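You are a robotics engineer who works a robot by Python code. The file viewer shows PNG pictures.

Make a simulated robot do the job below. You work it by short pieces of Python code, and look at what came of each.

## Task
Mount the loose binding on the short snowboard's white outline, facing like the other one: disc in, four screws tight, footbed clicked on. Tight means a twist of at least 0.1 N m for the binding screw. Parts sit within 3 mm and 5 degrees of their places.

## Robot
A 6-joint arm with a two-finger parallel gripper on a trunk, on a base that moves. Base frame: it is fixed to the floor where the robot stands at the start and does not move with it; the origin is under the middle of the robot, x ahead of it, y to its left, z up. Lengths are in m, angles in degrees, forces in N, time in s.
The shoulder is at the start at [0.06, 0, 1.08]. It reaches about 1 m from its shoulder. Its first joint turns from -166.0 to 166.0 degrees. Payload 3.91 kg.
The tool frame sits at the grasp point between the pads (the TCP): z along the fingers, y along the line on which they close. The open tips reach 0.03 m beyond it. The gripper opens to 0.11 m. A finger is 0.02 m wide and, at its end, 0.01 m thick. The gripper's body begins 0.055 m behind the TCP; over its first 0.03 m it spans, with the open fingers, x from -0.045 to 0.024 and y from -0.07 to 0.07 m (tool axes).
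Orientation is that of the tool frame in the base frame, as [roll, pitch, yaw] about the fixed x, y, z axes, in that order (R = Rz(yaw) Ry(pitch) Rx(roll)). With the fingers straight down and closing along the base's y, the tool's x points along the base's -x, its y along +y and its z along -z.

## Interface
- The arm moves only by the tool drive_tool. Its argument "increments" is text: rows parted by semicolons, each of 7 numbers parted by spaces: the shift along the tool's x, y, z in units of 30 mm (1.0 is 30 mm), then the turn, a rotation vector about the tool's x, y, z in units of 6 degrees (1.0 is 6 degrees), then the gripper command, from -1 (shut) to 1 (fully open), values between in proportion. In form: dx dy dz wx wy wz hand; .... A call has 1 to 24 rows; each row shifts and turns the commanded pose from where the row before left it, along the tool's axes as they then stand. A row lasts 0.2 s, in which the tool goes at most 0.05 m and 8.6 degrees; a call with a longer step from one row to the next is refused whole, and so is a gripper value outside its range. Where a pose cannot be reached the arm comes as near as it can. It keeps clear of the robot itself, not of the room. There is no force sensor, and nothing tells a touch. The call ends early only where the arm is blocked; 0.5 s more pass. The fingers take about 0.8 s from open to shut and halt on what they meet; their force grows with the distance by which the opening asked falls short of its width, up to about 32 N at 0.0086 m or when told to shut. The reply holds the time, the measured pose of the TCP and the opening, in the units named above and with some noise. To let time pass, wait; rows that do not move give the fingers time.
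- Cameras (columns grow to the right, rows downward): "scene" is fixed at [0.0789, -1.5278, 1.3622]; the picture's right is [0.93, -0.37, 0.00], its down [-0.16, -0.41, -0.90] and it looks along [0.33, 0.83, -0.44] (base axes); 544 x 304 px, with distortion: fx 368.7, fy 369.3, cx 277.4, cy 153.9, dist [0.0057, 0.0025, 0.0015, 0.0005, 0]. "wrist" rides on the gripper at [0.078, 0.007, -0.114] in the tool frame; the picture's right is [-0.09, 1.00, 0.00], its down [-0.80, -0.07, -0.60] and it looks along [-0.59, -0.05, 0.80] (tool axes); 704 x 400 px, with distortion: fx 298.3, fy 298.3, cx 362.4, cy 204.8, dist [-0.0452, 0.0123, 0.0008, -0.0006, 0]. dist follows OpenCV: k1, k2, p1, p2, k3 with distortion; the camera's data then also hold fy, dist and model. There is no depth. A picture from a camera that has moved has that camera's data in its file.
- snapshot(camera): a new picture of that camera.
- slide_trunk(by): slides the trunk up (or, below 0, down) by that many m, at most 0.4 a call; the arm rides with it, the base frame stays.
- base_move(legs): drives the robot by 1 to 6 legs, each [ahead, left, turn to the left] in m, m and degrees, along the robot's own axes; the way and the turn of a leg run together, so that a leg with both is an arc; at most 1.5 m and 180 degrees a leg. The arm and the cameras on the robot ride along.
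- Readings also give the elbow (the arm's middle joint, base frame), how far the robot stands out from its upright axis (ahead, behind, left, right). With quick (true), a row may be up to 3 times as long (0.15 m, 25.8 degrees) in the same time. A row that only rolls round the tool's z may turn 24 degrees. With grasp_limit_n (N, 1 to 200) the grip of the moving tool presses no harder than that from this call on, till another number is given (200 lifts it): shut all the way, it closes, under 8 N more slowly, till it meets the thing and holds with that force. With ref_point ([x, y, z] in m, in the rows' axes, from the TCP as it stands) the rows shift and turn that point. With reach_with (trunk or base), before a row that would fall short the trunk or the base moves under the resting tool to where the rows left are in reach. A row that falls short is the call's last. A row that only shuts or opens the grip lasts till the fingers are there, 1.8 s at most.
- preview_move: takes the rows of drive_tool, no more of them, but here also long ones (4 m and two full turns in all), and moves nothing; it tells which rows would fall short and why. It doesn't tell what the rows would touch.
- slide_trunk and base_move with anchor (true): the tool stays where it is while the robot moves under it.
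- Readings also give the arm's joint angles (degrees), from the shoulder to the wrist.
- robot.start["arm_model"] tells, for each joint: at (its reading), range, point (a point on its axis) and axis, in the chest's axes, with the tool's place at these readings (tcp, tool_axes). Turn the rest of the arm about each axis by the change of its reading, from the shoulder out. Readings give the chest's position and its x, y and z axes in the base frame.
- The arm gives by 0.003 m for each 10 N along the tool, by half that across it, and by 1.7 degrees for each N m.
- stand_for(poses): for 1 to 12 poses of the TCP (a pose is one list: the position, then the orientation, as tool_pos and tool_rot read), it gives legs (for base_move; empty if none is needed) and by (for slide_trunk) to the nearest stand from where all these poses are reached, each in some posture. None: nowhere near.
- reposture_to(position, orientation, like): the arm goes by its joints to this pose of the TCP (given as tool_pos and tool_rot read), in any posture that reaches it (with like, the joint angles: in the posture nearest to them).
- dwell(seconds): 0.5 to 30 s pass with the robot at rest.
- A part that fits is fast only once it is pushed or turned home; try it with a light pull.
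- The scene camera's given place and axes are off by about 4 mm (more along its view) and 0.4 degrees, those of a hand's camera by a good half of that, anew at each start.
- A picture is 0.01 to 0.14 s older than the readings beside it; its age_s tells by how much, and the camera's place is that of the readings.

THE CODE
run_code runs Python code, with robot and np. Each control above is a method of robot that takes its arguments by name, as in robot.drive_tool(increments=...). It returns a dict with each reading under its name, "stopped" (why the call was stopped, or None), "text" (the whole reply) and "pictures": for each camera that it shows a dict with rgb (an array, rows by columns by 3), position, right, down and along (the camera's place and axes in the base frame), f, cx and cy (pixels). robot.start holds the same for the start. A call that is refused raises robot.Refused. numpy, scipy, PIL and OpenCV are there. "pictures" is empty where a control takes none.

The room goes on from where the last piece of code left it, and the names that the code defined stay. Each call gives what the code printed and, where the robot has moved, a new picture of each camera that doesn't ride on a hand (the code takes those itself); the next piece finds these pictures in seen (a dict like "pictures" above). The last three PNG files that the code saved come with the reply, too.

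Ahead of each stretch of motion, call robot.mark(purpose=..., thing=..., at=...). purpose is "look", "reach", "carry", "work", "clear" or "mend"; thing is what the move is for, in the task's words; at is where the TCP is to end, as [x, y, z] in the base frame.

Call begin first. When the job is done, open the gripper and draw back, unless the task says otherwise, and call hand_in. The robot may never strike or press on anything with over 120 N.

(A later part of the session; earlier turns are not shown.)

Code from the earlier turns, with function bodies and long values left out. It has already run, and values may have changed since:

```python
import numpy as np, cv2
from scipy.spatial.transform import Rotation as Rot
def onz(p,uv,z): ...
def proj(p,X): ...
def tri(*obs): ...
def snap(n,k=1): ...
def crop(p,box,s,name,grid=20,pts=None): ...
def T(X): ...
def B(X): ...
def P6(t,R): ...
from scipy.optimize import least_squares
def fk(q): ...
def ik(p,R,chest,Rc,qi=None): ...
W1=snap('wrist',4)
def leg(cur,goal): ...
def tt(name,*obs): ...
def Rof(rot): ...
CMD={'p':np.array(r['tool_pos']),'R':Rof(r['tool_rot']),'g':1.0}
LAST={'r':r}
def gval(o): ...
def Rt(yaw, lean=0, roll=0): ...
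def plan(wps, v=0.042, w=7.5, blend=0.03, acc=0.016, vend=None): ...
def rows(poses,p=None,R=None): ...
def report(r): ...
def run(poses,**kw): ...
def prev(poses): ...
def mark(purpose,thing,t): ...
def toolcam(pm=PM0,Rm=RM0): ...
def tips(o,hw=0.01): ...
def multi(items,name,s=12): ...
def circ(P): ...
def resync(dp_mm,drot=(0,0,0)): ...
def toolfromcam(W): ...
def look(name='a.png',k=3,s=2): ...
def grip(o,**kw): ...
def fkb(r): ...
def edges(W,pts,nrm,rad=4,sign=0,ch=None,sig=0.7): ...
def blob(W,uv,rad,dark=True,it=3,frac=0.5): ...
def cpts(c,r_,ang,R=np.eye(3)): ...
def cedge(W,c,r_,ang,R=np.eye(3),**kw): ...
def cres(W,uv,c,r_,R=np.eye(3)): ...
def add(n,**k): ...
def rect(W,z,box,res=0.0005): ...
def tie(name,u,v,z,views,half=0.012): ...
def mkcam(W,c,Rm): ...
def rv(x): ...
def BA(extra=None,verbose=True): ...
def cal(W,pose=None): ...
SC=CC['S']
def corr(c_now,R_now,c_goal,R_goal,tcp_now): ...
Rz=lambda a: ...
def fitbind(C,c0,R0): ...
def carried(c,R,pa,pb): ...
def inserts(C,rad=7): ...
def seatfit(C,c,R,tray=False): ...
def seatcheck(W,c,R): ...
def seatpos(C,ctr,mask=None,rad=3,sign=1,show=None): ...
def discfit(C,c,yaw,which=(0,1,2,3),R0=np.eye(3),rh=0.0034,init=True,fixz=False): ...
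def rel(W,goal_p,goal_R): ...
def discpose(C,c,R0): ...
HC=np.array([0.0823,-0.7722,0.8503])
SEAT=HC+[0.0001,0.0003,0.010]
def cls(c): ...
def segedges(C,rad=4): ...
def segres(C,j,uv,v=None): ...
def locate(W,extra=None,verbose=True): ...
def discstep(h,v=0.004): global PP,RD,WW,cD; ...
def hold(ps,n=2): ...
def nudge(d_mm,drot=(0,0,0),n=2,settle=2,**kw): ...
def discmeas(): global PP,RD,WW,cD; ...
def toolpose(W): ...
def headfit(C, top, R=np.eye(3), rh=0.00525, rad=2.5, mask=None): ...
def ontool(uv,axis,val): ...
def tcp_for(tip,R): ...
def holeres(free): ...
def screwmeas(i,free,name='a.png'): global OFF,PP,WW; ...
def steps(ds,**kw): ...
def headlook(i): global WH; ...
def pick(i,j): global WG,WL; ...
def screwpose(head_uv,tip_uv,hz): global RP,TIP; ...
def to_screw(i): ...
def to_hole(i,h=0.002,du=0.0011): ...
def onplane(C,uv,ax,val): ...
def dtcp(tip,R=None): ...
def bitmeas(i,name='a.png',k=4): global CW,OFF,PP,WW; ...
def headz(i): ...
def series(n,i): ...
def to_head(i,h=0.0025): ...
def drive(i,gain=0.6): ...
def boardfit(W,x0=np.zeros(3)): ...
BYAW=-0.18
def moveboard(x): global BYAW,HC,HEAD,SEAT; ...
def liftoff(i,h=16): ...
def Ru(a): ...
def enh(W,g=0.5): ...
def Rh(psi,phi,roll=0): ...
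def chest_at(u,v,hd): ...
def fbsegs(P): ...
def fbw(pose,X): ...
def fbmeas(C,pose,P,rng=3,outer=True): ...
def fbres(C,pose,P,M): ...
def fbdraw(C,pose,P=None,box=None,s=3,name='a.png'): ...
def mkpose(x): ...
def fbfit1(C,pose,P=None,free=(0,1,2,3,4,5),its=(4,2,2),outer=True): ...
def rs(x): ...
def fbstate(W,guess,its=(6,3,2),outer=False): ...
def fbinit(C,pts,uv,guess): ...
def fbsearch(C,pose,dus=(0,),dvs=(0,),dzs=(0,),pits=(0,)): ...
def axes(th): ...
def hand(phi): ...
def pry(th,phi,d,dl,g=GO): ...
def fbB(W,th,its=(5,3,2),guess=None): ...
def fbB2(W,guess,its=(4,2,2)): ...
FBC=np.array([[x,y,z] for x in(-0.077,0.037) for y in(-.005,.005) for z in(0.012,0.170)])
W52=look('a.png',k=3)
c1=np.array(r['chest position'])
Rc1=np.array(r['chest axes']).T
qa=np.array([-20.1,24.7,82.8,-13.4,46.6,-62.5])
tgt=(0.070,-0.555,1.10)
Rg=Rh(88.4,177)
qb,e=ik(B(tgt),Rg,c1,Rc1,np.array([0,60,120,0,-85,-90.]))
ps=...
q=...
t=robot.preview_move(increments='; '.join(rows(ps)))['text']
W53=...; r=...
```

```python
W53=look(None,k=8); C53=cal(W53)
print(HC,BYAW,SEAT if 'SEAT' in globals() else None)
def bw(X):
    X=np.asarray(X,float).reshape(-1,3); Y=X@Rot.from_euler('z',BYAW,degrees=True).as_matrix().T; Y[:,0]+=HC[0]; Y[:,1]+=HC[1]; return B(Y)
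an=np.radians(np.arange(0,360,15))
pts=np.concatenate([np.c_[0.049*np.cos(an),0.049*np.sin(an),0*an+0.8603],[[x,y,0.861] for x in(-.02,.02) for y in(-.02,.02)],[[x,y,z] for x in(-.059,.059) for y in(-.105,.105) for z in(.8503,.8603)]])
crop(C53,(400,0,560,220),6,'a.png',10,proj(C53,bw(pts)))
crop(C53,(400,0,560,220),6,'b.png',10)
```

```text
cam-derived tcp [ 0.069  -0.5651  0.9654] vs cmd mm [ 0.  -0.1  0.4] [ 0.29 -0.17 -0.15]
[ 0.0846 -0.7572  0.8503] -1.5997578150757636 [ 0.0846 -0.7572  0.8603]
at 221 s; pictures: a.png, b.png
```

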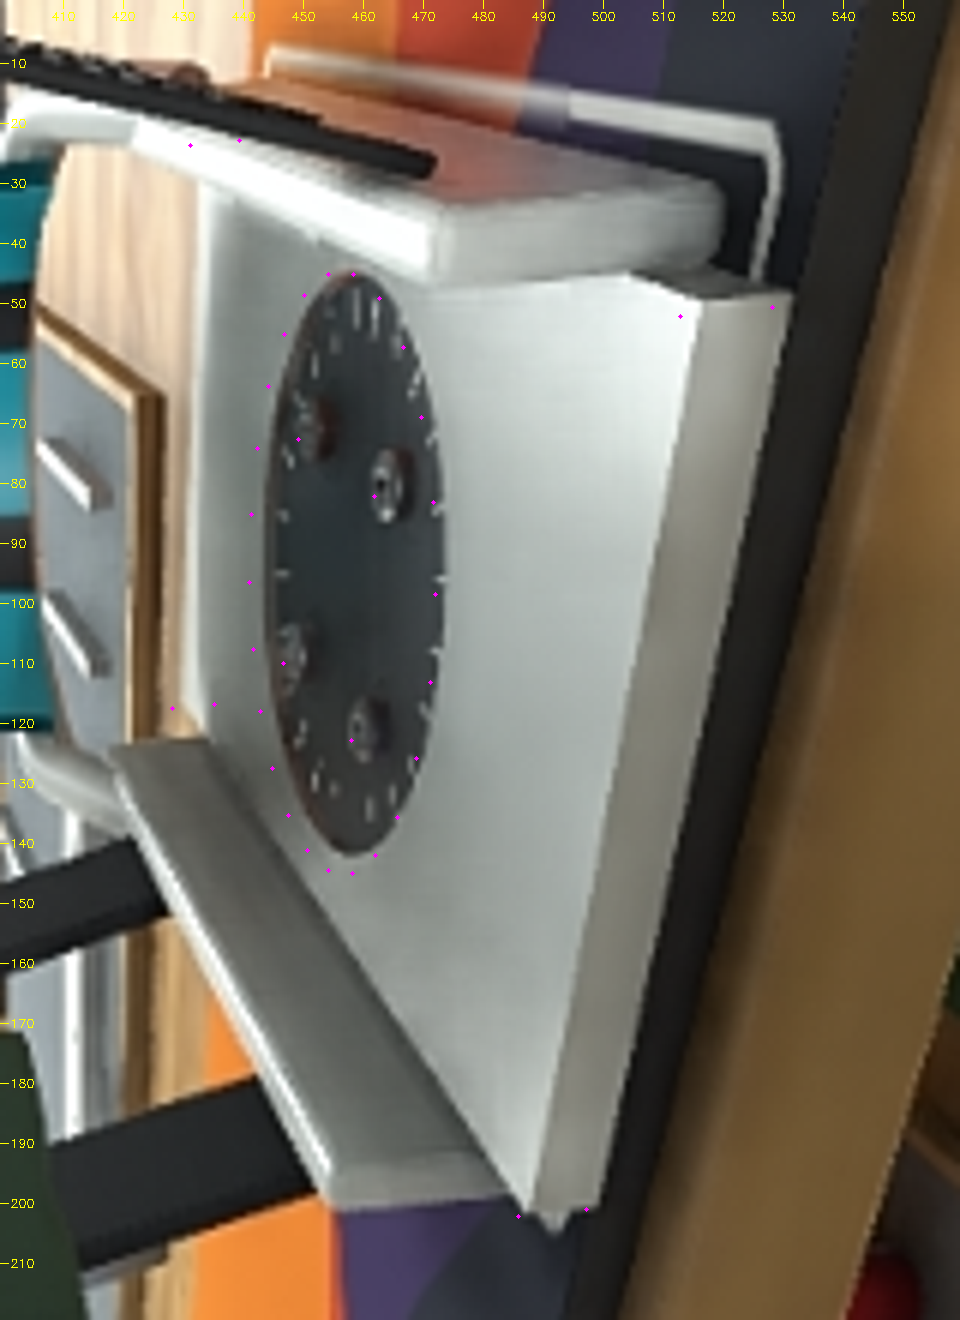

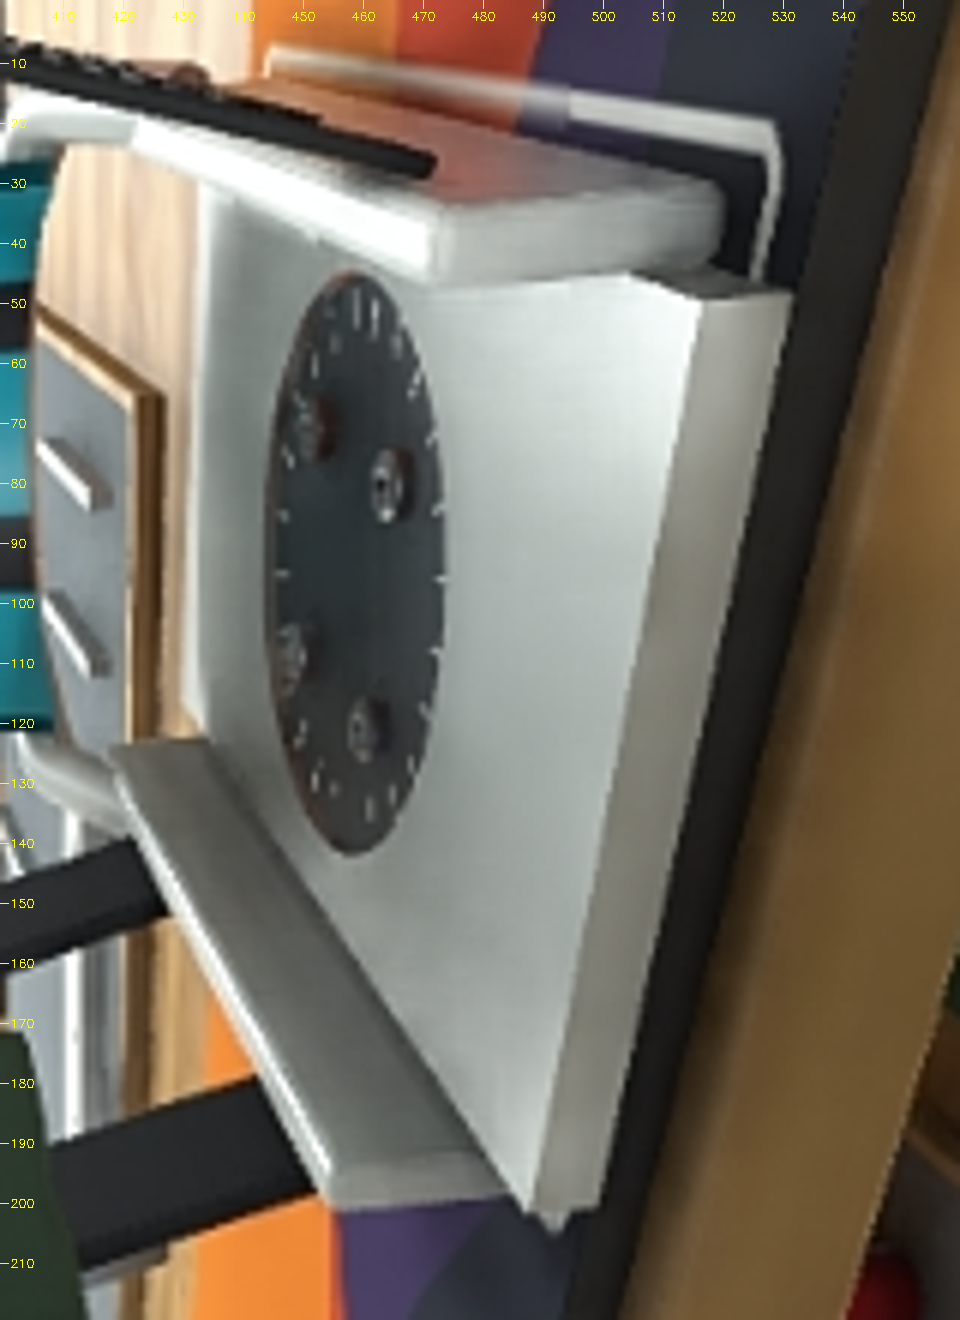

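```python
def bfit(W,scr,toe,line=None,x0=None,fixdim=None):
    p0,R0=toolpose(W)
    def rs(x):
        C=cal(W,(p0+B(x[:3]),rv(B(x[3:6]))@R0)); hw,hl,hz=x[6:9]; r=[]
        for (a,b),uv in scr.items(): r+=list((proj(C,bw([a,b,0.8603+hz]))[0]-uv)/.6)
        for (s,z),uv in toe.items(): r+=list((proj(C,bw([s*hw,hl,z]))[0]-uv)/.4)
        if line is not None:
            u=proj(C,bw([[hw,-.08,.8603],[hw,.1,.8603]])); t=(u[1]-u[0])/np.linalg.norm(u[1]-u[0]); n=np.array([-t[1],t[0]]); r+=[(np.array(q_)-u[0])@n/.4 for q_ in line]
        d0=[0.059,0.105,0.001] if fixdim is None else fixdim; sd=[.003,.002,.001] if fixdim is None else [1e-4]*3
        return np.r_[r,x[:3]/.003,x[3:6]/.003,(x[6:9]-d0)/sd]
    f=least_squares(rs,np.r_[np.zeros(6),0.059,0.105,0.001],x_scale=1e-3); x=f.x
    print('shift mm',(x[:3]*1e3).round(2),'rot',np.degrees(x[3:6]).round(2),'dims',(x[6:]*1e3).round(1),'sd',(np.sqrt(np.diag(np.linalg.inv(f.jac.T@f.jac)))*1e3).round(1),'res',np.abs(f.fun).max().round(1))
    return (p0+B(x[:3]),rv(B(x[3:6]))@R0),x[6:]
def tob(X):
    Y=T(np.asarray(X).reshape(-1,3)).copy(); Y[:,0]-=HC[0]; Y[:,1]-=HC[1]; return Y@Rot.from_euler('z',BYAW,degrees=True).as_matrix()
P53,DIM=bfit(W53,{(-.02,-.02):(451.5,71),(-.02,.02):(463,80.5),(.02,-.02):(448.3,108.7),(.02,.02):(459.3,121)},{(-1,.8603):(516.3,49.7),(1,.8603):(488.2,201.6),(-1,.8503):(531.5,48.3),(1,.8503):(499.3,200.5)},[(433.5,122.5),(460,160.6)])
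print('tcp in binding frame',tob(P53[0]),'cmd',tob(CMD['p']))
crop(W53,(330,35,385,250),5,'a.png',10)
for x in (0.036,0.037,0.038):
    P_=ontool([(344.2,108.5),(367.3,105.3),(353.2,48.2),(364.3,47.5)],0,x)*1e3; print(x,P_[:,1:].round(1).tolist())
Cb=dict(SC); Cb['rgb']=snap('scene',16)['rgb']; p,R=P53
g=(T(p+R@np.array([-0.02,-0.005,0.092])),np.array([T(-R[:,2]),T(R[:,0]),T(-R[:,1])]).T); print(np.linalg.det(g[1]))
pS53=fbfit1(Cb,g,its=(3,2,2),outer=True); pS53=fbfit1(Cb,g,free=(0,1,5),its=(3,2,2),outer=True)
print('scene: top corners in binding frame',tob(fbw(pS53,[[.079,.057,0],[-.079,.057,0],[.079,-.057,0],[-.079,-.057,0]])))
print('wrist: corners',tob(p+np.array([[.037,-.005,.012],[.037,-.005,.17],[-.077,-.005,.012],[-.077,-.005,.17]])@R.T))
fbdraw(Cb,pS53,box=(170,110,260,170),s=12,name='b.png')
```

```text
shift mm [1.07 0.64 1.44] rot [-0.07  0.01  0.07] dims [ 59.3 106.3   0.7] sd [0.8 2.1 0.9 2.3 2.1 2.4 0.5 1.  0.4] res 1.2
tcp in binding frame [[-0.0204  0.1923  0.9671]] cmd [[-0.021   0.1917  0.965 ]]
0.036 [[-4.0, 13.3], [6.0, 14.9], [-4.1, 174.5], [5.7, 172.4]]
0.037 [[-3.7, 10.2], [6.1, 11.8], [-3.8, 167.5], [5.7, 165.5]]
0.038 [[-3.4, 7.2], [6.1, 8.7], [-3.5, 160.6], [5.8, 158.6]]
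0.999999999999999
fb [ 0.0796 -0.6799  0.9762] [-0.81 -2.98 87.68] n 205 med 0.25
fb [ 0.0873 -0.6604  0.9669] [-0.14 -3.21 88.31] n 210 med 0.28
scene: top corners in binding frame [[-0.057   0.1758  0.9712]
 [-0.0572  0.0181  0.9624]
 [ 0.057   0.1756  0.9715]
 [ 0.0568  0.0179  0.9627]]
wrist: corners [[-0.0574  0.1801  0.9713]
 [-0.0577  0.0223  0.9624]
 [ 0.0566  0.1798  0.9716]
 [ 0.0563  0.0221  0.9627]]
at 221 s; pictures: a.png, b.png
```

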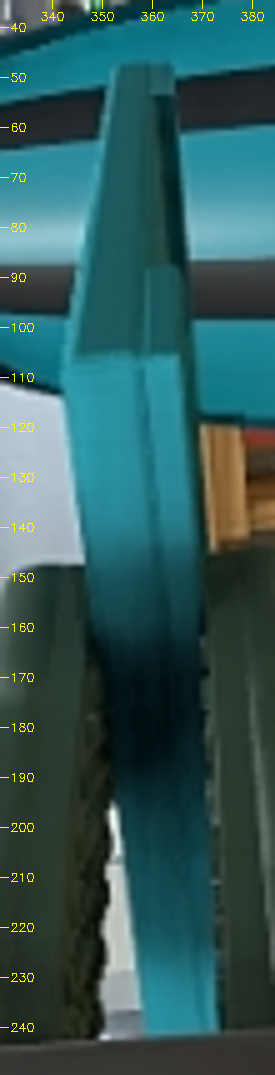

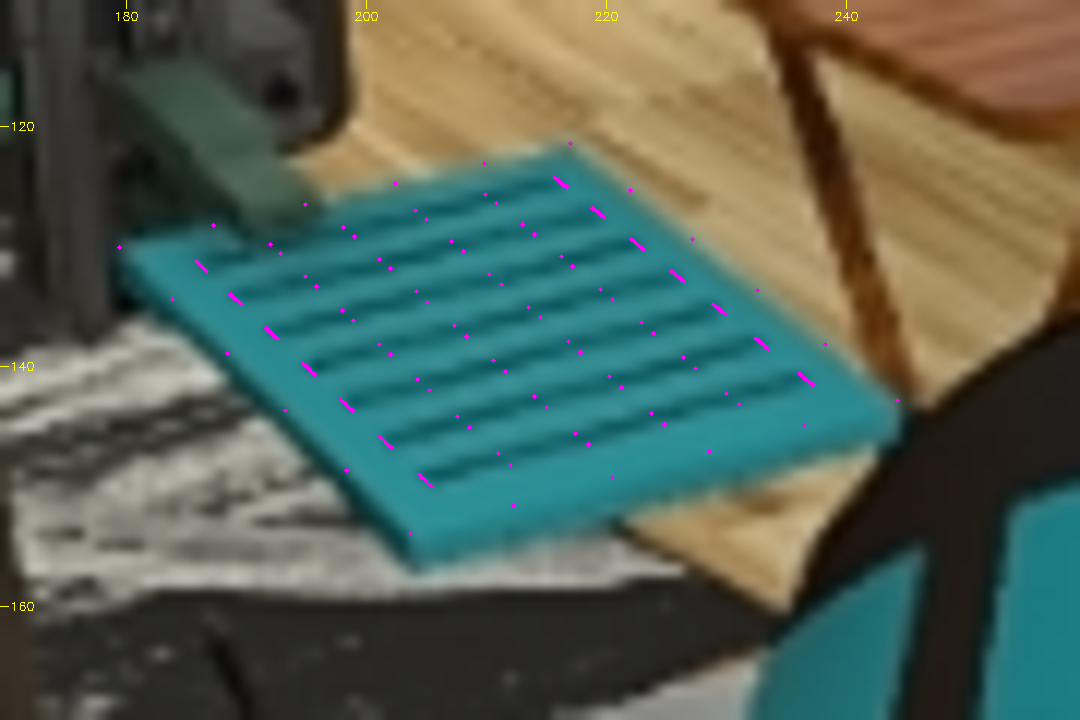

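```python
C53=cal(W53,P53)
im=enh if False else None
A=np.clip(W53['rgb'].astype(float)*2.6,0,255).astype(np.uint8); Wt=dict(W53); Wt['rgb']=A
crop(Wt,(490,40,600,200),8,'a.png',10)
for row in (70,90,110,130,160):
    print(row,W53['rgb'][row,505:575,:].mean(1).astype(int).tolist())
```

```text
70 [226, 227, 229, 231, 231, 231, 234, 237, 170, 157, 159, 157, 155, 153, 151, 148, 146, 144, 139, 135, 131, 132, 115, 27, 34, 35, 35, 35, 34, 34, 34, 32, 30, 27, 24, 24, 57, 56, 53, 59, 64, 80, 90, 88, 85, 87, 87, 89, 91, 93, 93, 95, 97, 98, 100, 102, 104, 105, 106, 107, 109, 109, 110, 111, 111, 111, 113, 113, 113, 112]
90 [193, 193, 195, 200, 151, 122, 127, 129, 130, 131, 130, 128, 128, 126, 125, 123, 123, 128, 71, 28, 33, 33, 32, 31, 32, 32, 30, 28, 25, 21, 22, 45, 49, 50, 53, 60, 69, 80, 84, 78, 79, 79, 79, 80, 80, 81, 82, 84, 85, 85, 87, 88, 89, 90, 91, 91, 92, 92, 92, 94, 96, 95, 95, 95, 95, 94, 95, 95, 94, 94]
110 [181, 128, 130, 129, 127, 127, 125, 125, 123, 122, 120, 119, 120, 121, 54, 28, 33, 33, 32, 31, 30, 29, 26, 23, 19, 17, 38, 43, 47, 48, 55, 61, 71, 79, 75, 73, 72, 72, 72, 73, 73, 75, 75, 76, 76, 78, 79, 80, 81, 82, 83, 84, 84, 84, 84, 84, 85, 86, 87, 86, 86, 86, 86, 86, 85, 85, 83, 77, 80, 24]
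130 [121, 121, 121, 121, 120, 118, 116, 115, 118, 102, 42, 26, 29, 29, 28, 27, 27, 24, 20, 17, 19, 32, 36, 39, 43, 49, 56, 64, 71, 73, 71, 72, 72, 72, 74, 74, 75, 75, 75, 76, 77, 78, 79, 80, 80, 81, 81, 81, 82, 82, 82, 82, 82, 82, 83, 82, 82, 82, 81, 82, 80, 80, 80, 40, 24, 27, 28, 28, 29, 28]
160 [115, 115, 121, 59, 22, 27, 26, 26, 26, 24, 22, 19, 16, 28, 30, 35, 38, 41, 47, 53, 61, 66, 68, 70, 70, 70, 72, 72, 73, 73, 74, 75, 76, 78, 78, 79, 80, 79, 80, 80, 79, 78, 78, 78, 78, 78, 78, 79, 78, 78, 78, 78, 79, 98, 20, 21, 24, 25, 26, 25, 25, 26, 26, 26, 26, 28, 27, 28, 29, 29]
at 221 s; pictures: a.png
```

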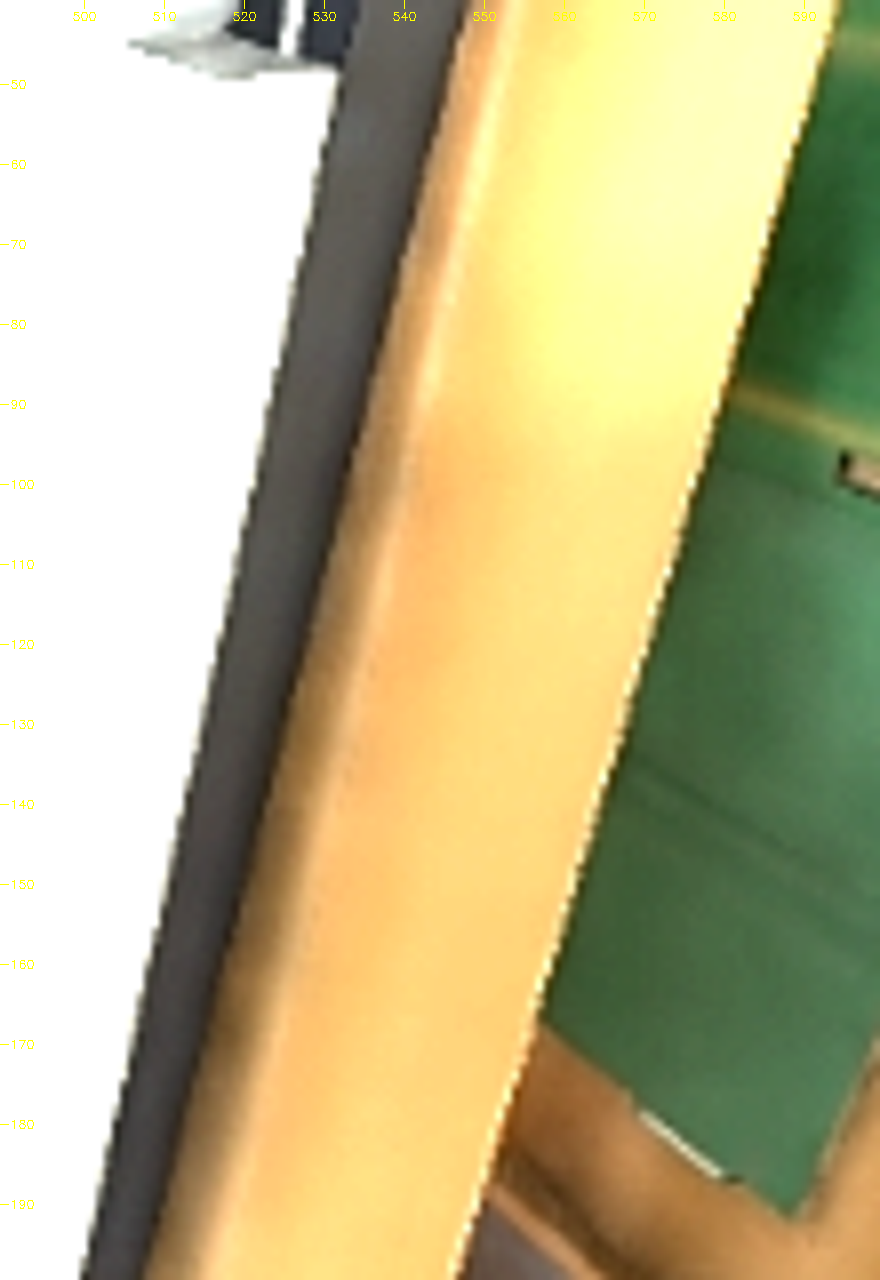

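```python
print('plate bottom',tob(onz(C53,[(527.4,70),(522.9,90),(518.7,110)],0.8503)))
print('board bottom',tob(onz(C53,[(540.5,70),(535.5,90),(530.6,110)],0.8403)))
print('bench edge',tob(onz(C53,[(547,70),(543,90),(538.5,110)],0.840)))
print('board top edge left of plate',tob(onz(C53,[(534,42),(541,10)],0.8503)))
```

```text
plate bottom [[-0.0463  0.1066  0.8503]
 [-0.0333  0.1061  0.8503]
 [-0.0194  0.1061  0.8503]]
board bottom [[-0.0451  0.105   0.8403]
 [-0.032   0.1045  0.8403]
 [-0.0178  0.1042  0.8403]]
bench edge [[-0.0465  0.1116  0.84  ]
 [-0.0341  0.1125  0.84  ]
 [-0.0207  0.113   0.84  ]]
board top edge left of plate [[-0.063   0.1075  0.8503]
 [-0.0801  0.1079  0.8503]]
at 221 s; pictures: none, as the robot has not moved
```

```python
crop(W52,(395,160,455,245),14,'a.png',10)
oth=B(np.array([[0.483-0.06,-0.77+0.1,0.87],[0.483+0.06,-0.77+0.1,0.87],[0.483-0.06,-0.77-0.1,0.87],[0.483+0.06,-0.77-0.1,0.87]]))
for k,v in list(globals().items()):
    if isinstance(v,dict) and 'rgb' in v and k[0]=='W':
        c=np.array(v['position']); d=(oth-c)@np.array(v['along'])
        if (d>0.02).all():
            uv=proj(v,oth); ok=((uv[:,0]>0)&(uv[:,0]<704)&(uv[:,1]>0)&(uv[:,1]<250)).sum()
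            if ok>=2: print(k,ok,T(c).round(3),uv.round(0).tolist())
crop(W1,(200,40,520,260),4,'b.png',20)
```

```text
W0 3 [ 0.383 -0.198  1.261] [[73.0, 154.0], [133.0, 213.0], [-15.0, 191.0], [52.0, 241.0]]
W1 4 [ 0.316 -0.548  1.262] [[388.0, 129.0], [457.0, 165.0], [328.0, 226.0], [388.0, 250.0]]
W4 4 [ 0.693 -1.005  1.115] [[121.0, 219.0], [41.0, 145.0], [269.0, 208.0], [230.0, 127.0]]
W7 3 [ 0.643 -1.043  1.053] [[29.0, 237.0], [-127.0, 144.0], [206.0, 226.0], [128.0, 122.0]]
W52 4 [ 0.163 -0.559  1.265] [[437.0, 185.0], [435.0, 241.0], [332.0, 168.0], [342.0, 218.0]]
at 221 s; pictures: a.png, b.png
```

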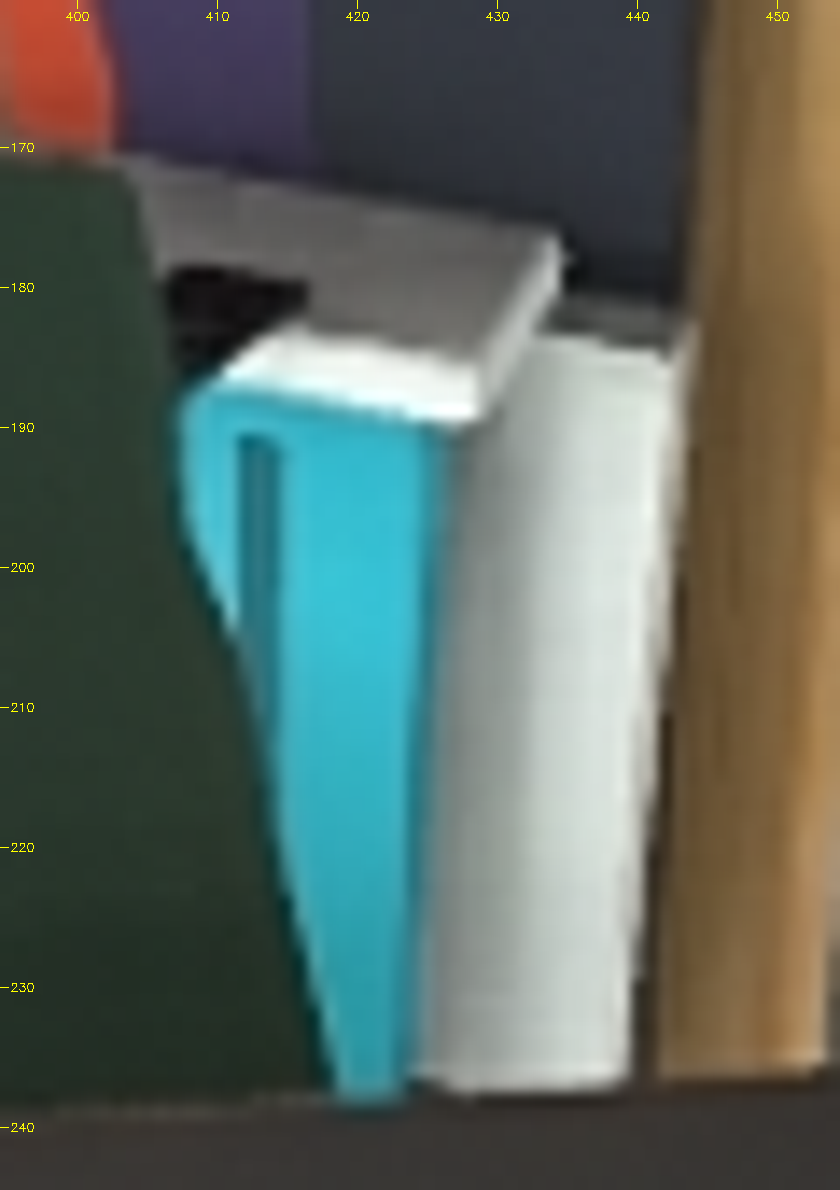

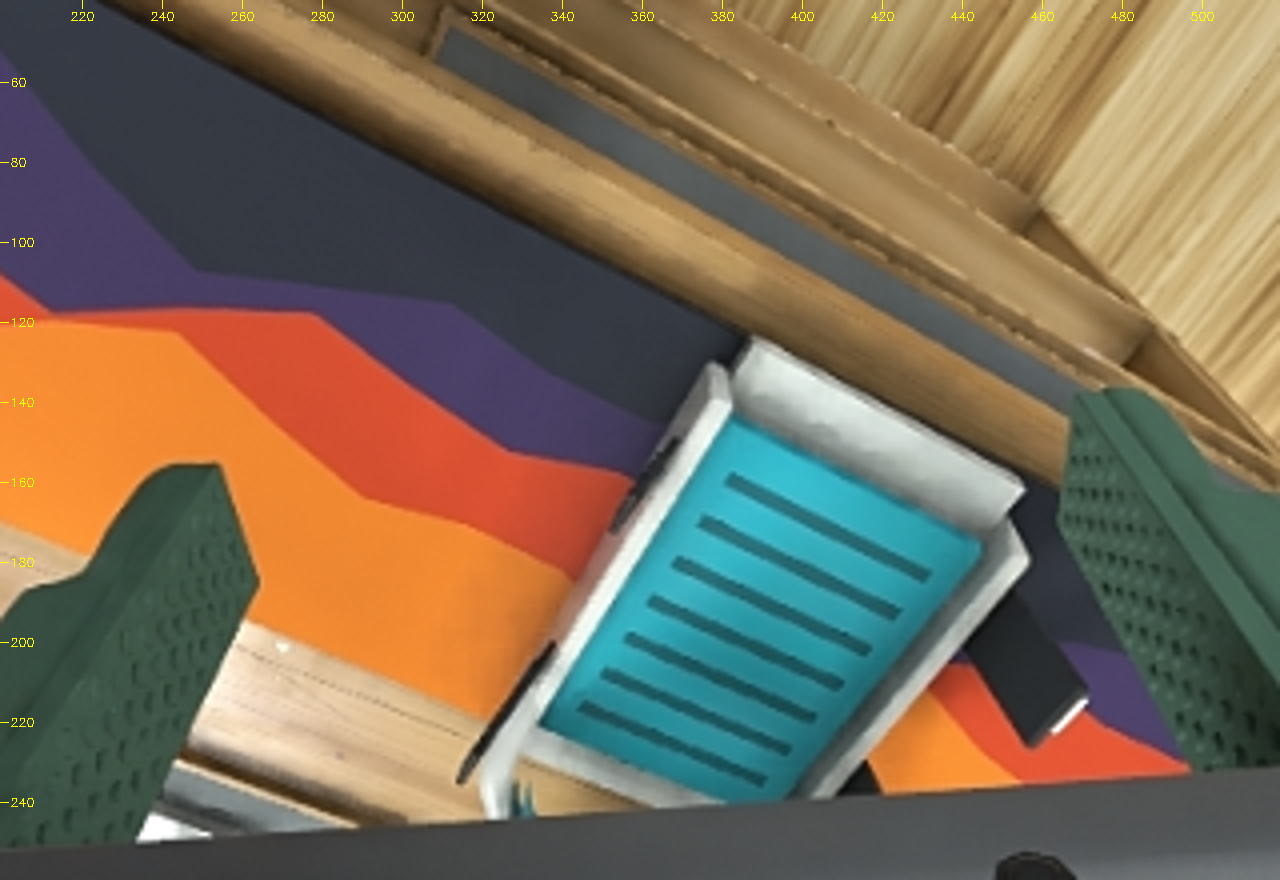

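```python
C52=cal(W52); C1=cal(W1)
print('W52 plate toe',T(onz(C52,[(442,186),(440.6,205),(439,230)],0.8603))[:,:2],'stripe',T(onz(C52,[(413.2,192),(413.2,205)],0.8708))[:,:2],'fb top end',T(onz(C52,[(424.6,192),(423.6,210)],0.8703))[:,:2])
crop(W1,(320,115,465,250),8,'a.png',10)
Ry=Rot.from_euler('z',90,degrees=True).as_matrix()
c=T(onz(C1,[(378.5,200.5)],0.8708))[0]; po=fbfit1(C1,(c,Ry),free=(0,1,5),its=(3,2,2),outer=False); po2=fbfit1(C1,po,free=(0,1,2,5),its=(2,2),outer=False)
print('W1 plate toe',T(onz(C1,[(388,124.8),(455,161.8)],0.8603)),'heel',T(onz(C1,[(331,229.5),(360,240.5)],0.8603)))
def bt(x,y,z): return T(bw([x,y,z])[0])
ps=plan([(bt(-0.0205,0.168,0.905),Rh(88.4,179),None),(bt(-0.0205,0.152,0.874),Rh(88.4,180),None)],v=0.03,blend=0.015,acc=0.010)
for p_,R_,g_ in ps:
    X=tob(p_+FBC@R_.T); print(tob(p_).round(4),X.min(0).round(4),X.max(0).round(4))
prev(ps)
```

```text
W52 plate toe [[ 0.4279 -0.6633]
 [ 0.4658 -0.6641]
 [ 0.5212 -0.6646]] stripe [[ 0.4424 -0.7085]
 [ 0.4694 -0.7088]] fb top end [[ 0.4386 -0.6889]
 [ 0.4759 -0.6903]]
fb [ 0.4677 -0.7745  0.8708] [ 0.    0.   89.67] n 140 med 0.1
fb [ 0.5688 -0.7735  0.8719] [ 0.    0.   89.65] n 1 med 0.0
W1 plate toe [[ 0.423  -0.6677  0.8603]
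 [ 0.543  -0.6695  0.8603]] heel [[ 0.4332 -0.8814  0.8603]
 [ 0.4913 -0.8807  0.8603]]
[[-0.0209  0.1892  0.9587]] [-0.0579  0.0192  0.9454] [0.0561 0.1775 0.9631]
[[-0.0208  0.1831  0.9432]] [-0.0578  0.0131  0.9315] [0.0562 0.1713 0.9478]
[[-0.0206  0.1734  0.9188]] [-0.0576  0.0034  0.9095] [0.0564 0.1616 0.9235]
[[-0.0205  0.1627  0.8948]] [-0.0575 -0.0074  0.8878] [0.0565 0.1508 0.8997]
[[-0.0205  0.1551  0.8801]] [-0.0575 -0.0149  0.8745] [0.0565 0.1431 0.885 ]
[[-0.0205  0.152   0.874 ]] [-0.0575 -0.018   0.869 ] [0.0565 0.14   0.879 ]
every row is in reach
at 221 s; pictures: scene, a.png
```

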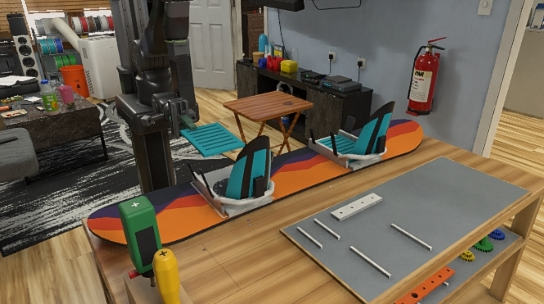

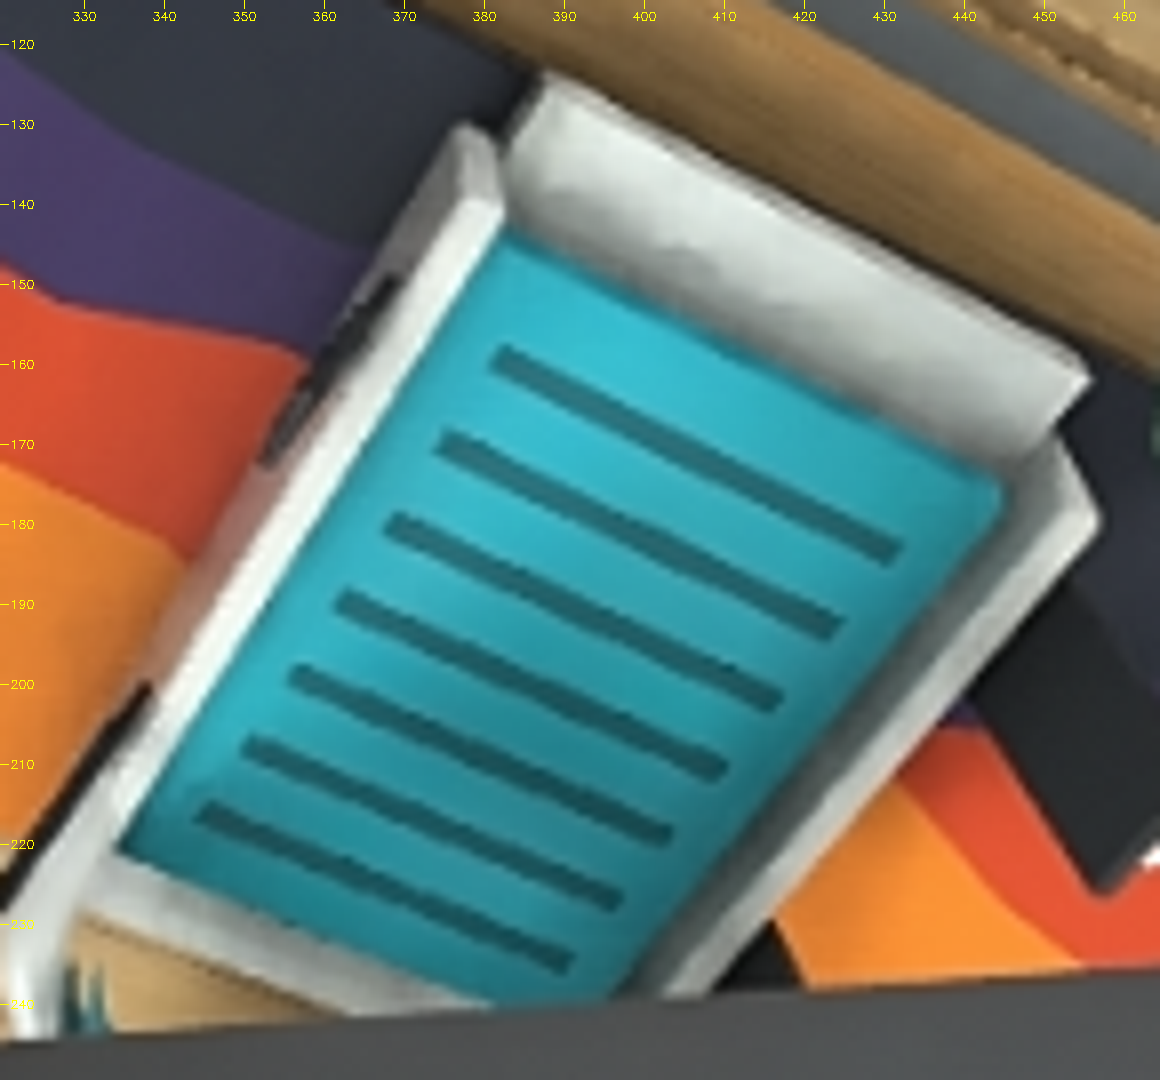

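```python
ps=plan([(bt(-0.0212,0.156,0.894),Rh(88.4,180),None)],v=0.03,acc=0.010)
r=run(hold(ps,1))
W54=look(None,k=6); C=cal(W54)
pts=np.array([[x,y,0.861] for x in(-.02,.02) for y in(-.02,.02)]+[[x,y,z] for x in(-DIM[0],DIM[0]) for y in(DIM[1],) for z in(.8503,.8603)])
print(proj(C,bw(pts)).round(1))
crop(W54,(330,0,470,250),5,'a.png',10,proj(C,bw(pts)))
S54=snap('scene',8); crop(S54,(160,120,290,230),9,'b.png',20)
```

```text
t 223.0 stopped None tcp [ 0.0683 -0.5999  0.8939] err mm [ 0.5  0.8 -0.1] rot err [ 0.4  -0.01 -0.1 ] open 0.01 q [0.4, 72.9, 0.0, 108.7, 0.3, -91.4, -90.0]
cam-derived tcp [ 0.0693 -0.5999  0.893 ] vs cmd mm [ 1.5  0.8 -1. ] [ 0.36  0.04 -0.11]
[[394.3  86.3]
 [398.9  99. ]
 [395.4 126.6]
 [399.7 143.1]
 [435.7  71.5]
 [416.6  73.1]
 [427.1 238.8]
 [413.7 239.8]]
at 223 s; pictures: scene, a.png, b.png
```

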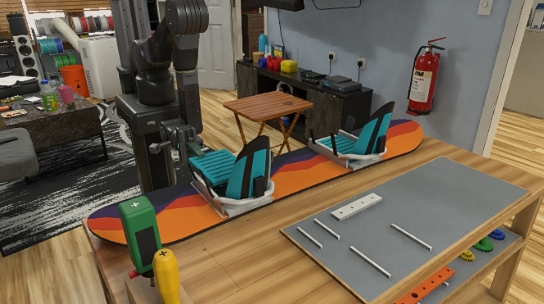

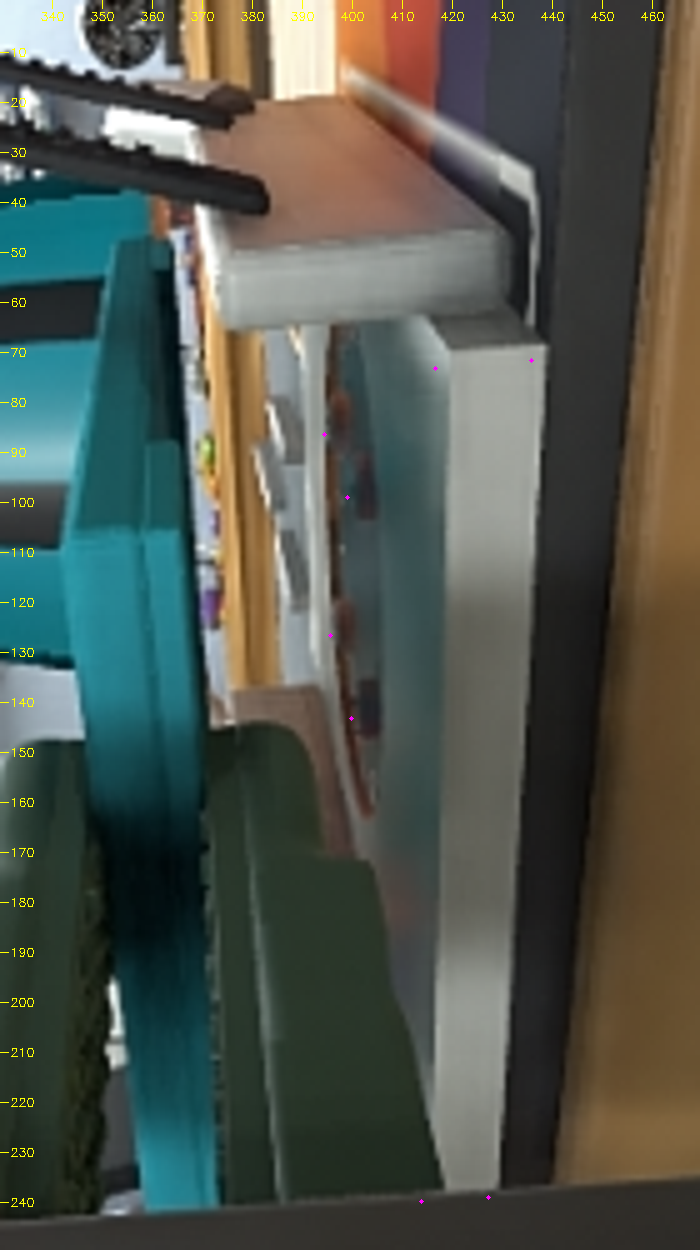

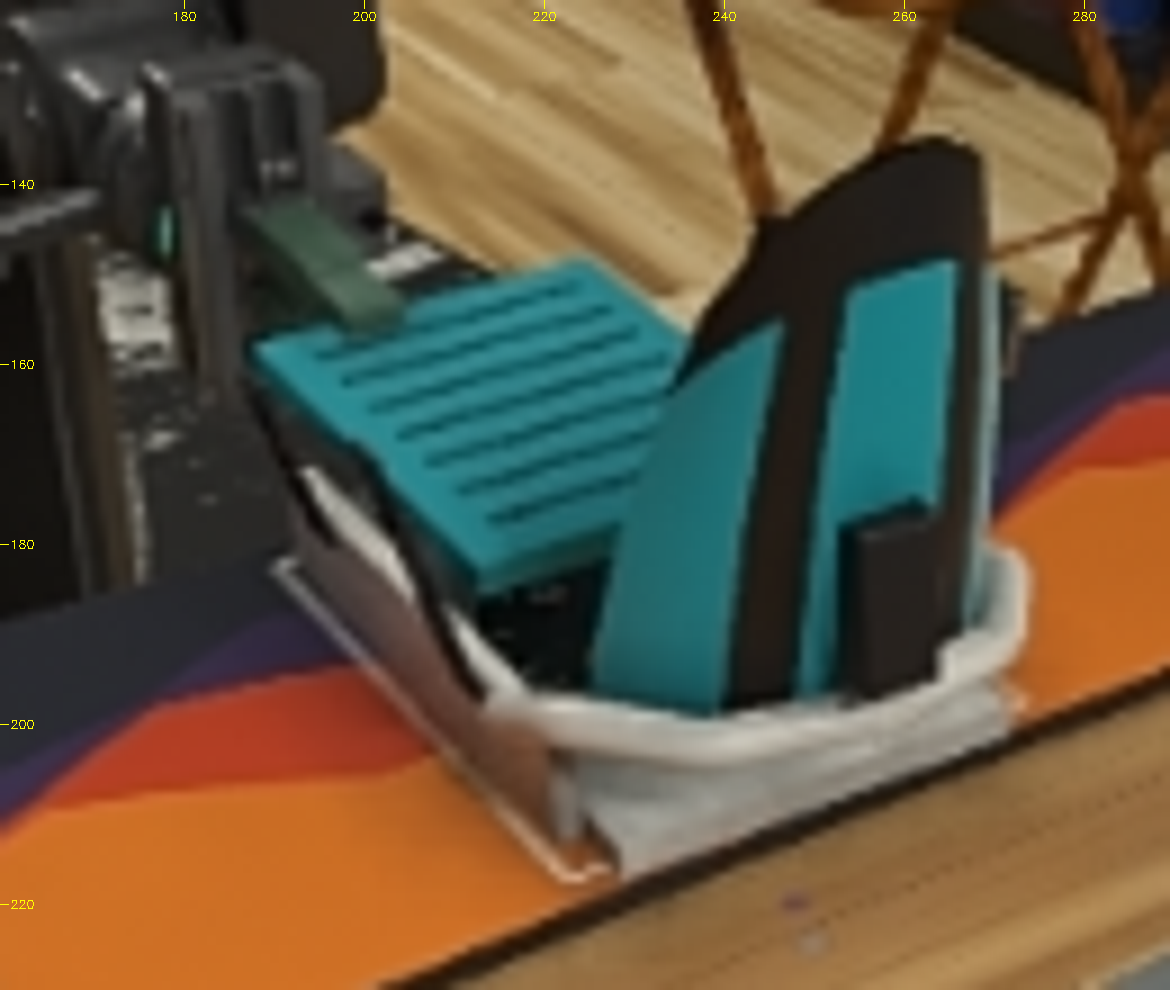

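```python
wallR=tob(onz(C53,[(433.5,122.5)],0.8603))[0]; print('right wall heel foot',wallR)
def bfit2(W,pts,toeline=(),sig=.003):
    p0,R0=toolpose(W)
    def rs(x):
        C=cal(W,(p0+B(x[:3]),rv(B(x[3:6]))@R0)); r=[]
        for X,uv,s in pts: r+=list((proj(C,bw(X))[0]-uv)/s)
        for z,uv in toeline:
            u=proj(C,bw([[-.05,DIM[1],z],[.05,DIM[1],z]])); t=(u[1]-u[0])/np.linalg.norm(u[1]-u[0]); r.append((np.array(uv)-u[0])@np.array([-t[1],t[0]])/.4)
        return np.r_[r,x[:3]/sig,x[3:6]/.003]
    f=least_squares(rs,np.zeros(6),x_scale=1e-3); x=f.x
    print('shift mm',(x[:3]*1e3).round(2),'rot',np.degrees(x[3:6]).round(2),'sd',(np.sqrt(np.diag(np.linalg.inv(f.jac.T@f.jac)))*1e3).round(1),'res',np.abs(f.fun).max().round(1))
    P=(p0+B(x[:3]),rv(B(x[3:6]))@R0); print('tcp',tob(P[0]),'cmd',tob(CMD['p']),'rot vs cmd',T(np.degrees(Rot.from_matrix(P[1]@CMD['R'].T).as_rotvec())).round(2)); return P
zs=0.8603+DIM[2]
P54=bfit2(W54,[([-.02,-.02,zs],(396.3,82.5),.8),([-.02,.02,zs],(401,96.7),.6),([.02,-.02,zs],(397,124),.8),([.02,.02,zs],(401.3,141.2),.6),([-DIM[0],DIM[1],.8603],(419.7,69.3),.4),([-DIM[0],DIM[1],.8503],(438.8,68.2),.4),(wallR,(393.5,137),.6)],[(.8603,(416.3,235)),(.8503,(429.7,235))])
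C54=cal(W54,P54)
print('footbed corners',tob(P54[0]+FBC@P54[1].T))
print('left wall front inner/outer top',tob(tri((C53,(473,47.3)),(C54,(375,65.3)))[0]),tob(tri((C53,(472.5,33.5)),(C54,(375,49.5)))[0]))
```

```text
right wall heel foot [ 0.0594 -0.0813  0.8603]
shift mm [1.51 0.13 1.65] rot [-0.03 -0.07  0.08] sd [0.3 1.6 0.4 2.1 1.8 2.1] res 2.0
tcp [[-0.0184  0.157   0.8949]] cmd [[-0.0212  0.156   0.894 ]] rot vs cmd [ 0.34 -0.04 -0.03]
footbed corners [[ 0.0585  0.1449  0.8998]
 [ 0.0585 -0.0131  0.8989]
 [ 0.0585  0.145   0.8898]
 [ 0.0585 -0.013   0.8889]
 [-0.0555  0.145   0.8998]
 [-0.0555 -0.013   0.8988]
 [-0.0555  0.145   0.8898]
 [-0.0555 -0.013   0.8888]]
left wall front inner/outer top [[-0.0605  0.092   0.8829]] [[-0.0679  0.0868  0.8822]]
at 223 s; pictures: none, as the robot has not moved
```

```python
b0=tob(CMD['p'])[0]; Rl=Rh(88.4,180.3)
ps=[(bw(b0+np.array(d)*1e-3)[0],Rl,CMD['g']) for d in [(-1.2,-3,-3),(-1.7,-8,-10),(-1.7,-13,-18),(-1.7,-16,-24),(-1.7,-17,-27),(-1.7,-17,-27.5),(-1.7,-17,-27.5)]]
mark('carry','footbed',T(ps[-1][0])); r=run(ps)
W55=look(None,k=6); C=cal(W55)
pts=np.array([[x,y,z] for x in(-DIM[0],DIM[0]) for y in(DIM[1],) for z in(.8503,.8603)]); print(proj(C,bw(pts)).round(1))
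crop(W55,(310,20,430,250),5,'a.png',10,proj(C,bw(pts)))
S55=snap('scene',8); crop(S55,(160,120,290,230),9,'b.png',20)
```

```text
t 224.5 stopped None tcp [ 0.064  -0.6168  0.8655] err mm [-1.6  0.9 -1. ] rot err [ 0.1 -0.1 -0.2] open 0.01 q [0.9, 77.0, 0.0, 103.7, -0.3, -90.9, -89.9]
cam-derived tcp [ 0.0649 -0.6176  0.866 ] vs cmd mm [-0.7  0.1 -0.5] [ 0.15 -0.15 -0.14]
[[386.6  93. ]
 [366.   94.8]
 [393.7 262.4]
 [379.7 263.3]]
at 225 s; pictures: scene, a.png, b.png
```

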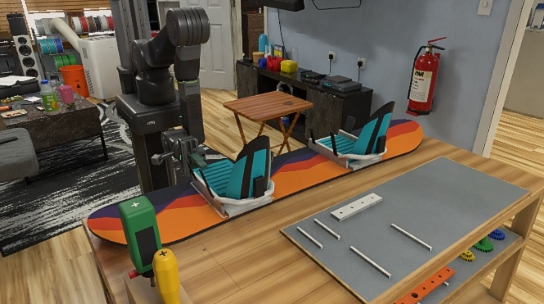

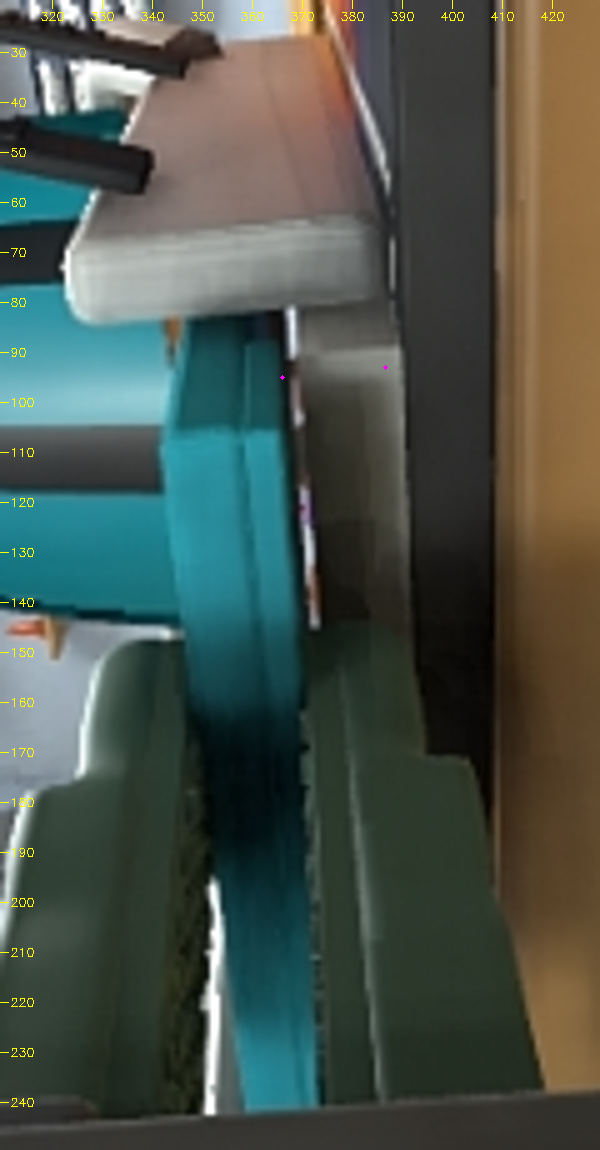

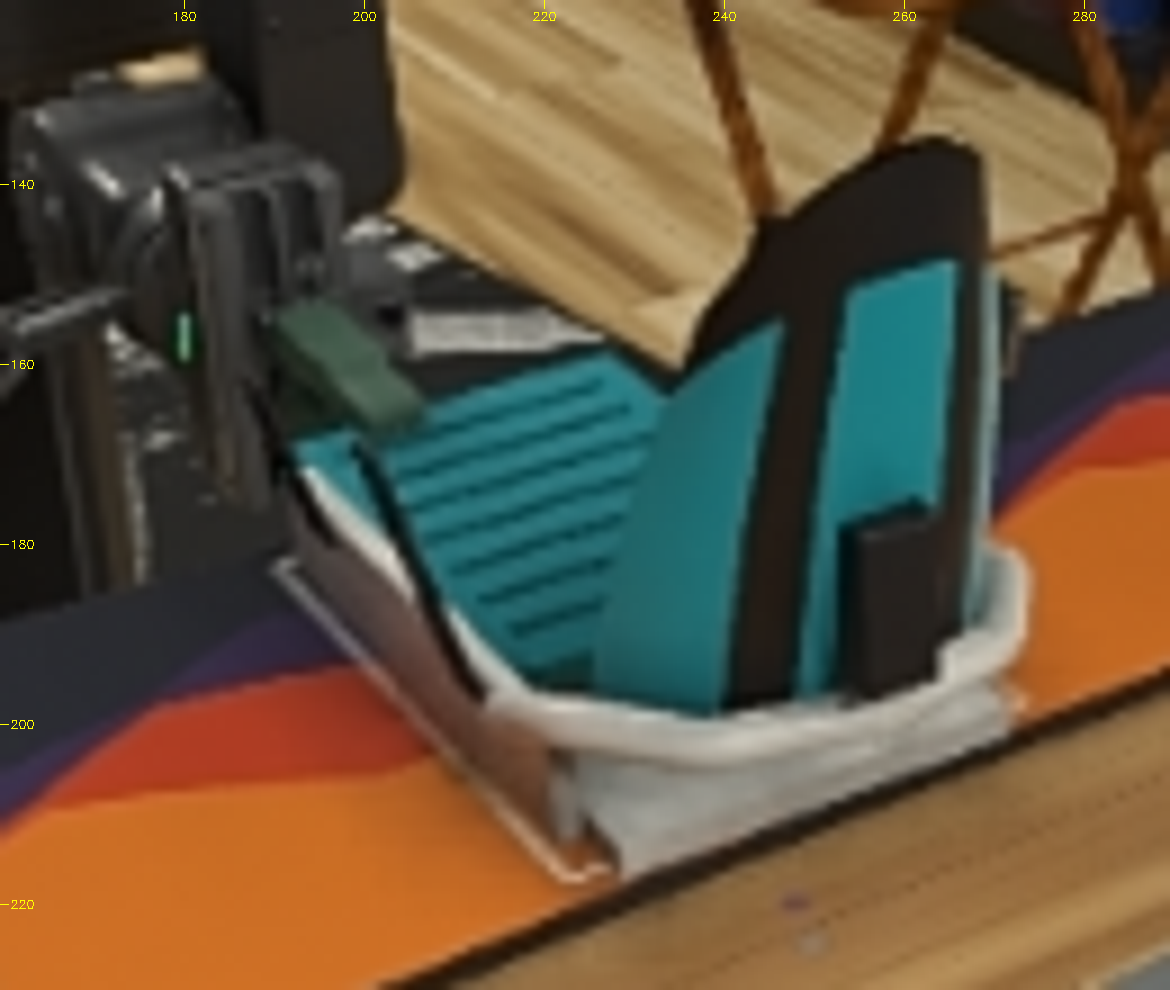

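```python
P55=bfit2(W55,[([-DIM[0],DIM[1],.8603],(369.3,90.7),.4),([-DIM[0],DIM[1],.8503],(389.7,88.7),.4)],[(.8503,(392.3,143))],sig=.002)
print('footbed',tob(P55[0]+FBC@P55[1].T)[[2,3,6,7]])
b0=tob(CMD['p'])[0]; off=tob(P55[0])[0]-b0; print('offset',off)
mark('clear','footbed',bt(-0.0229,0.163,0.8665))
r=grip(0.020)
W56=look(None,k=3); crop(W56,(310,20,430,250),4,'a.png',10)
```

```text
shift mm [1.71 0.42 1.77] rot [-0.01 -0.05  0.  ] sd [0.4 1.7 0.2 3.  2.8 3. ] res 0.9
tcp [[-0.0222  0.1397  0.8676]] cmd [[-0.0229  0.139   0.8665]] rot vs cmd [ 0.13 -0.19 -0.15]
footbed [[ 0.0548  0.1275  0.8629]
 [ 0.0544 -0.0305  0.8634]
 [-0.0592  0.1278  0.8626]
 [-0.0596 -0.0302  0.863 ]]
offset [0.0007 0.0007 0.0011]
t 225.3 stopped None tcp [ 0.0645 -0.6168  0.8658] err mm [-1.1  0.8 -0.7] rot err [ 0.2  -0.11 -0.3 ] open 0.0196 q [0.9, 76.9, 0.0, 103.7, -0.3, -90.8, -89.9]
cam-derived tcp [ 0.0654 -0.6177  0.8663] vs cmd mm [-0.3 -0.1 -0.2] [ 0.21 -0.16 -0.14]
at 225 s; pictures: scene, a.png
```

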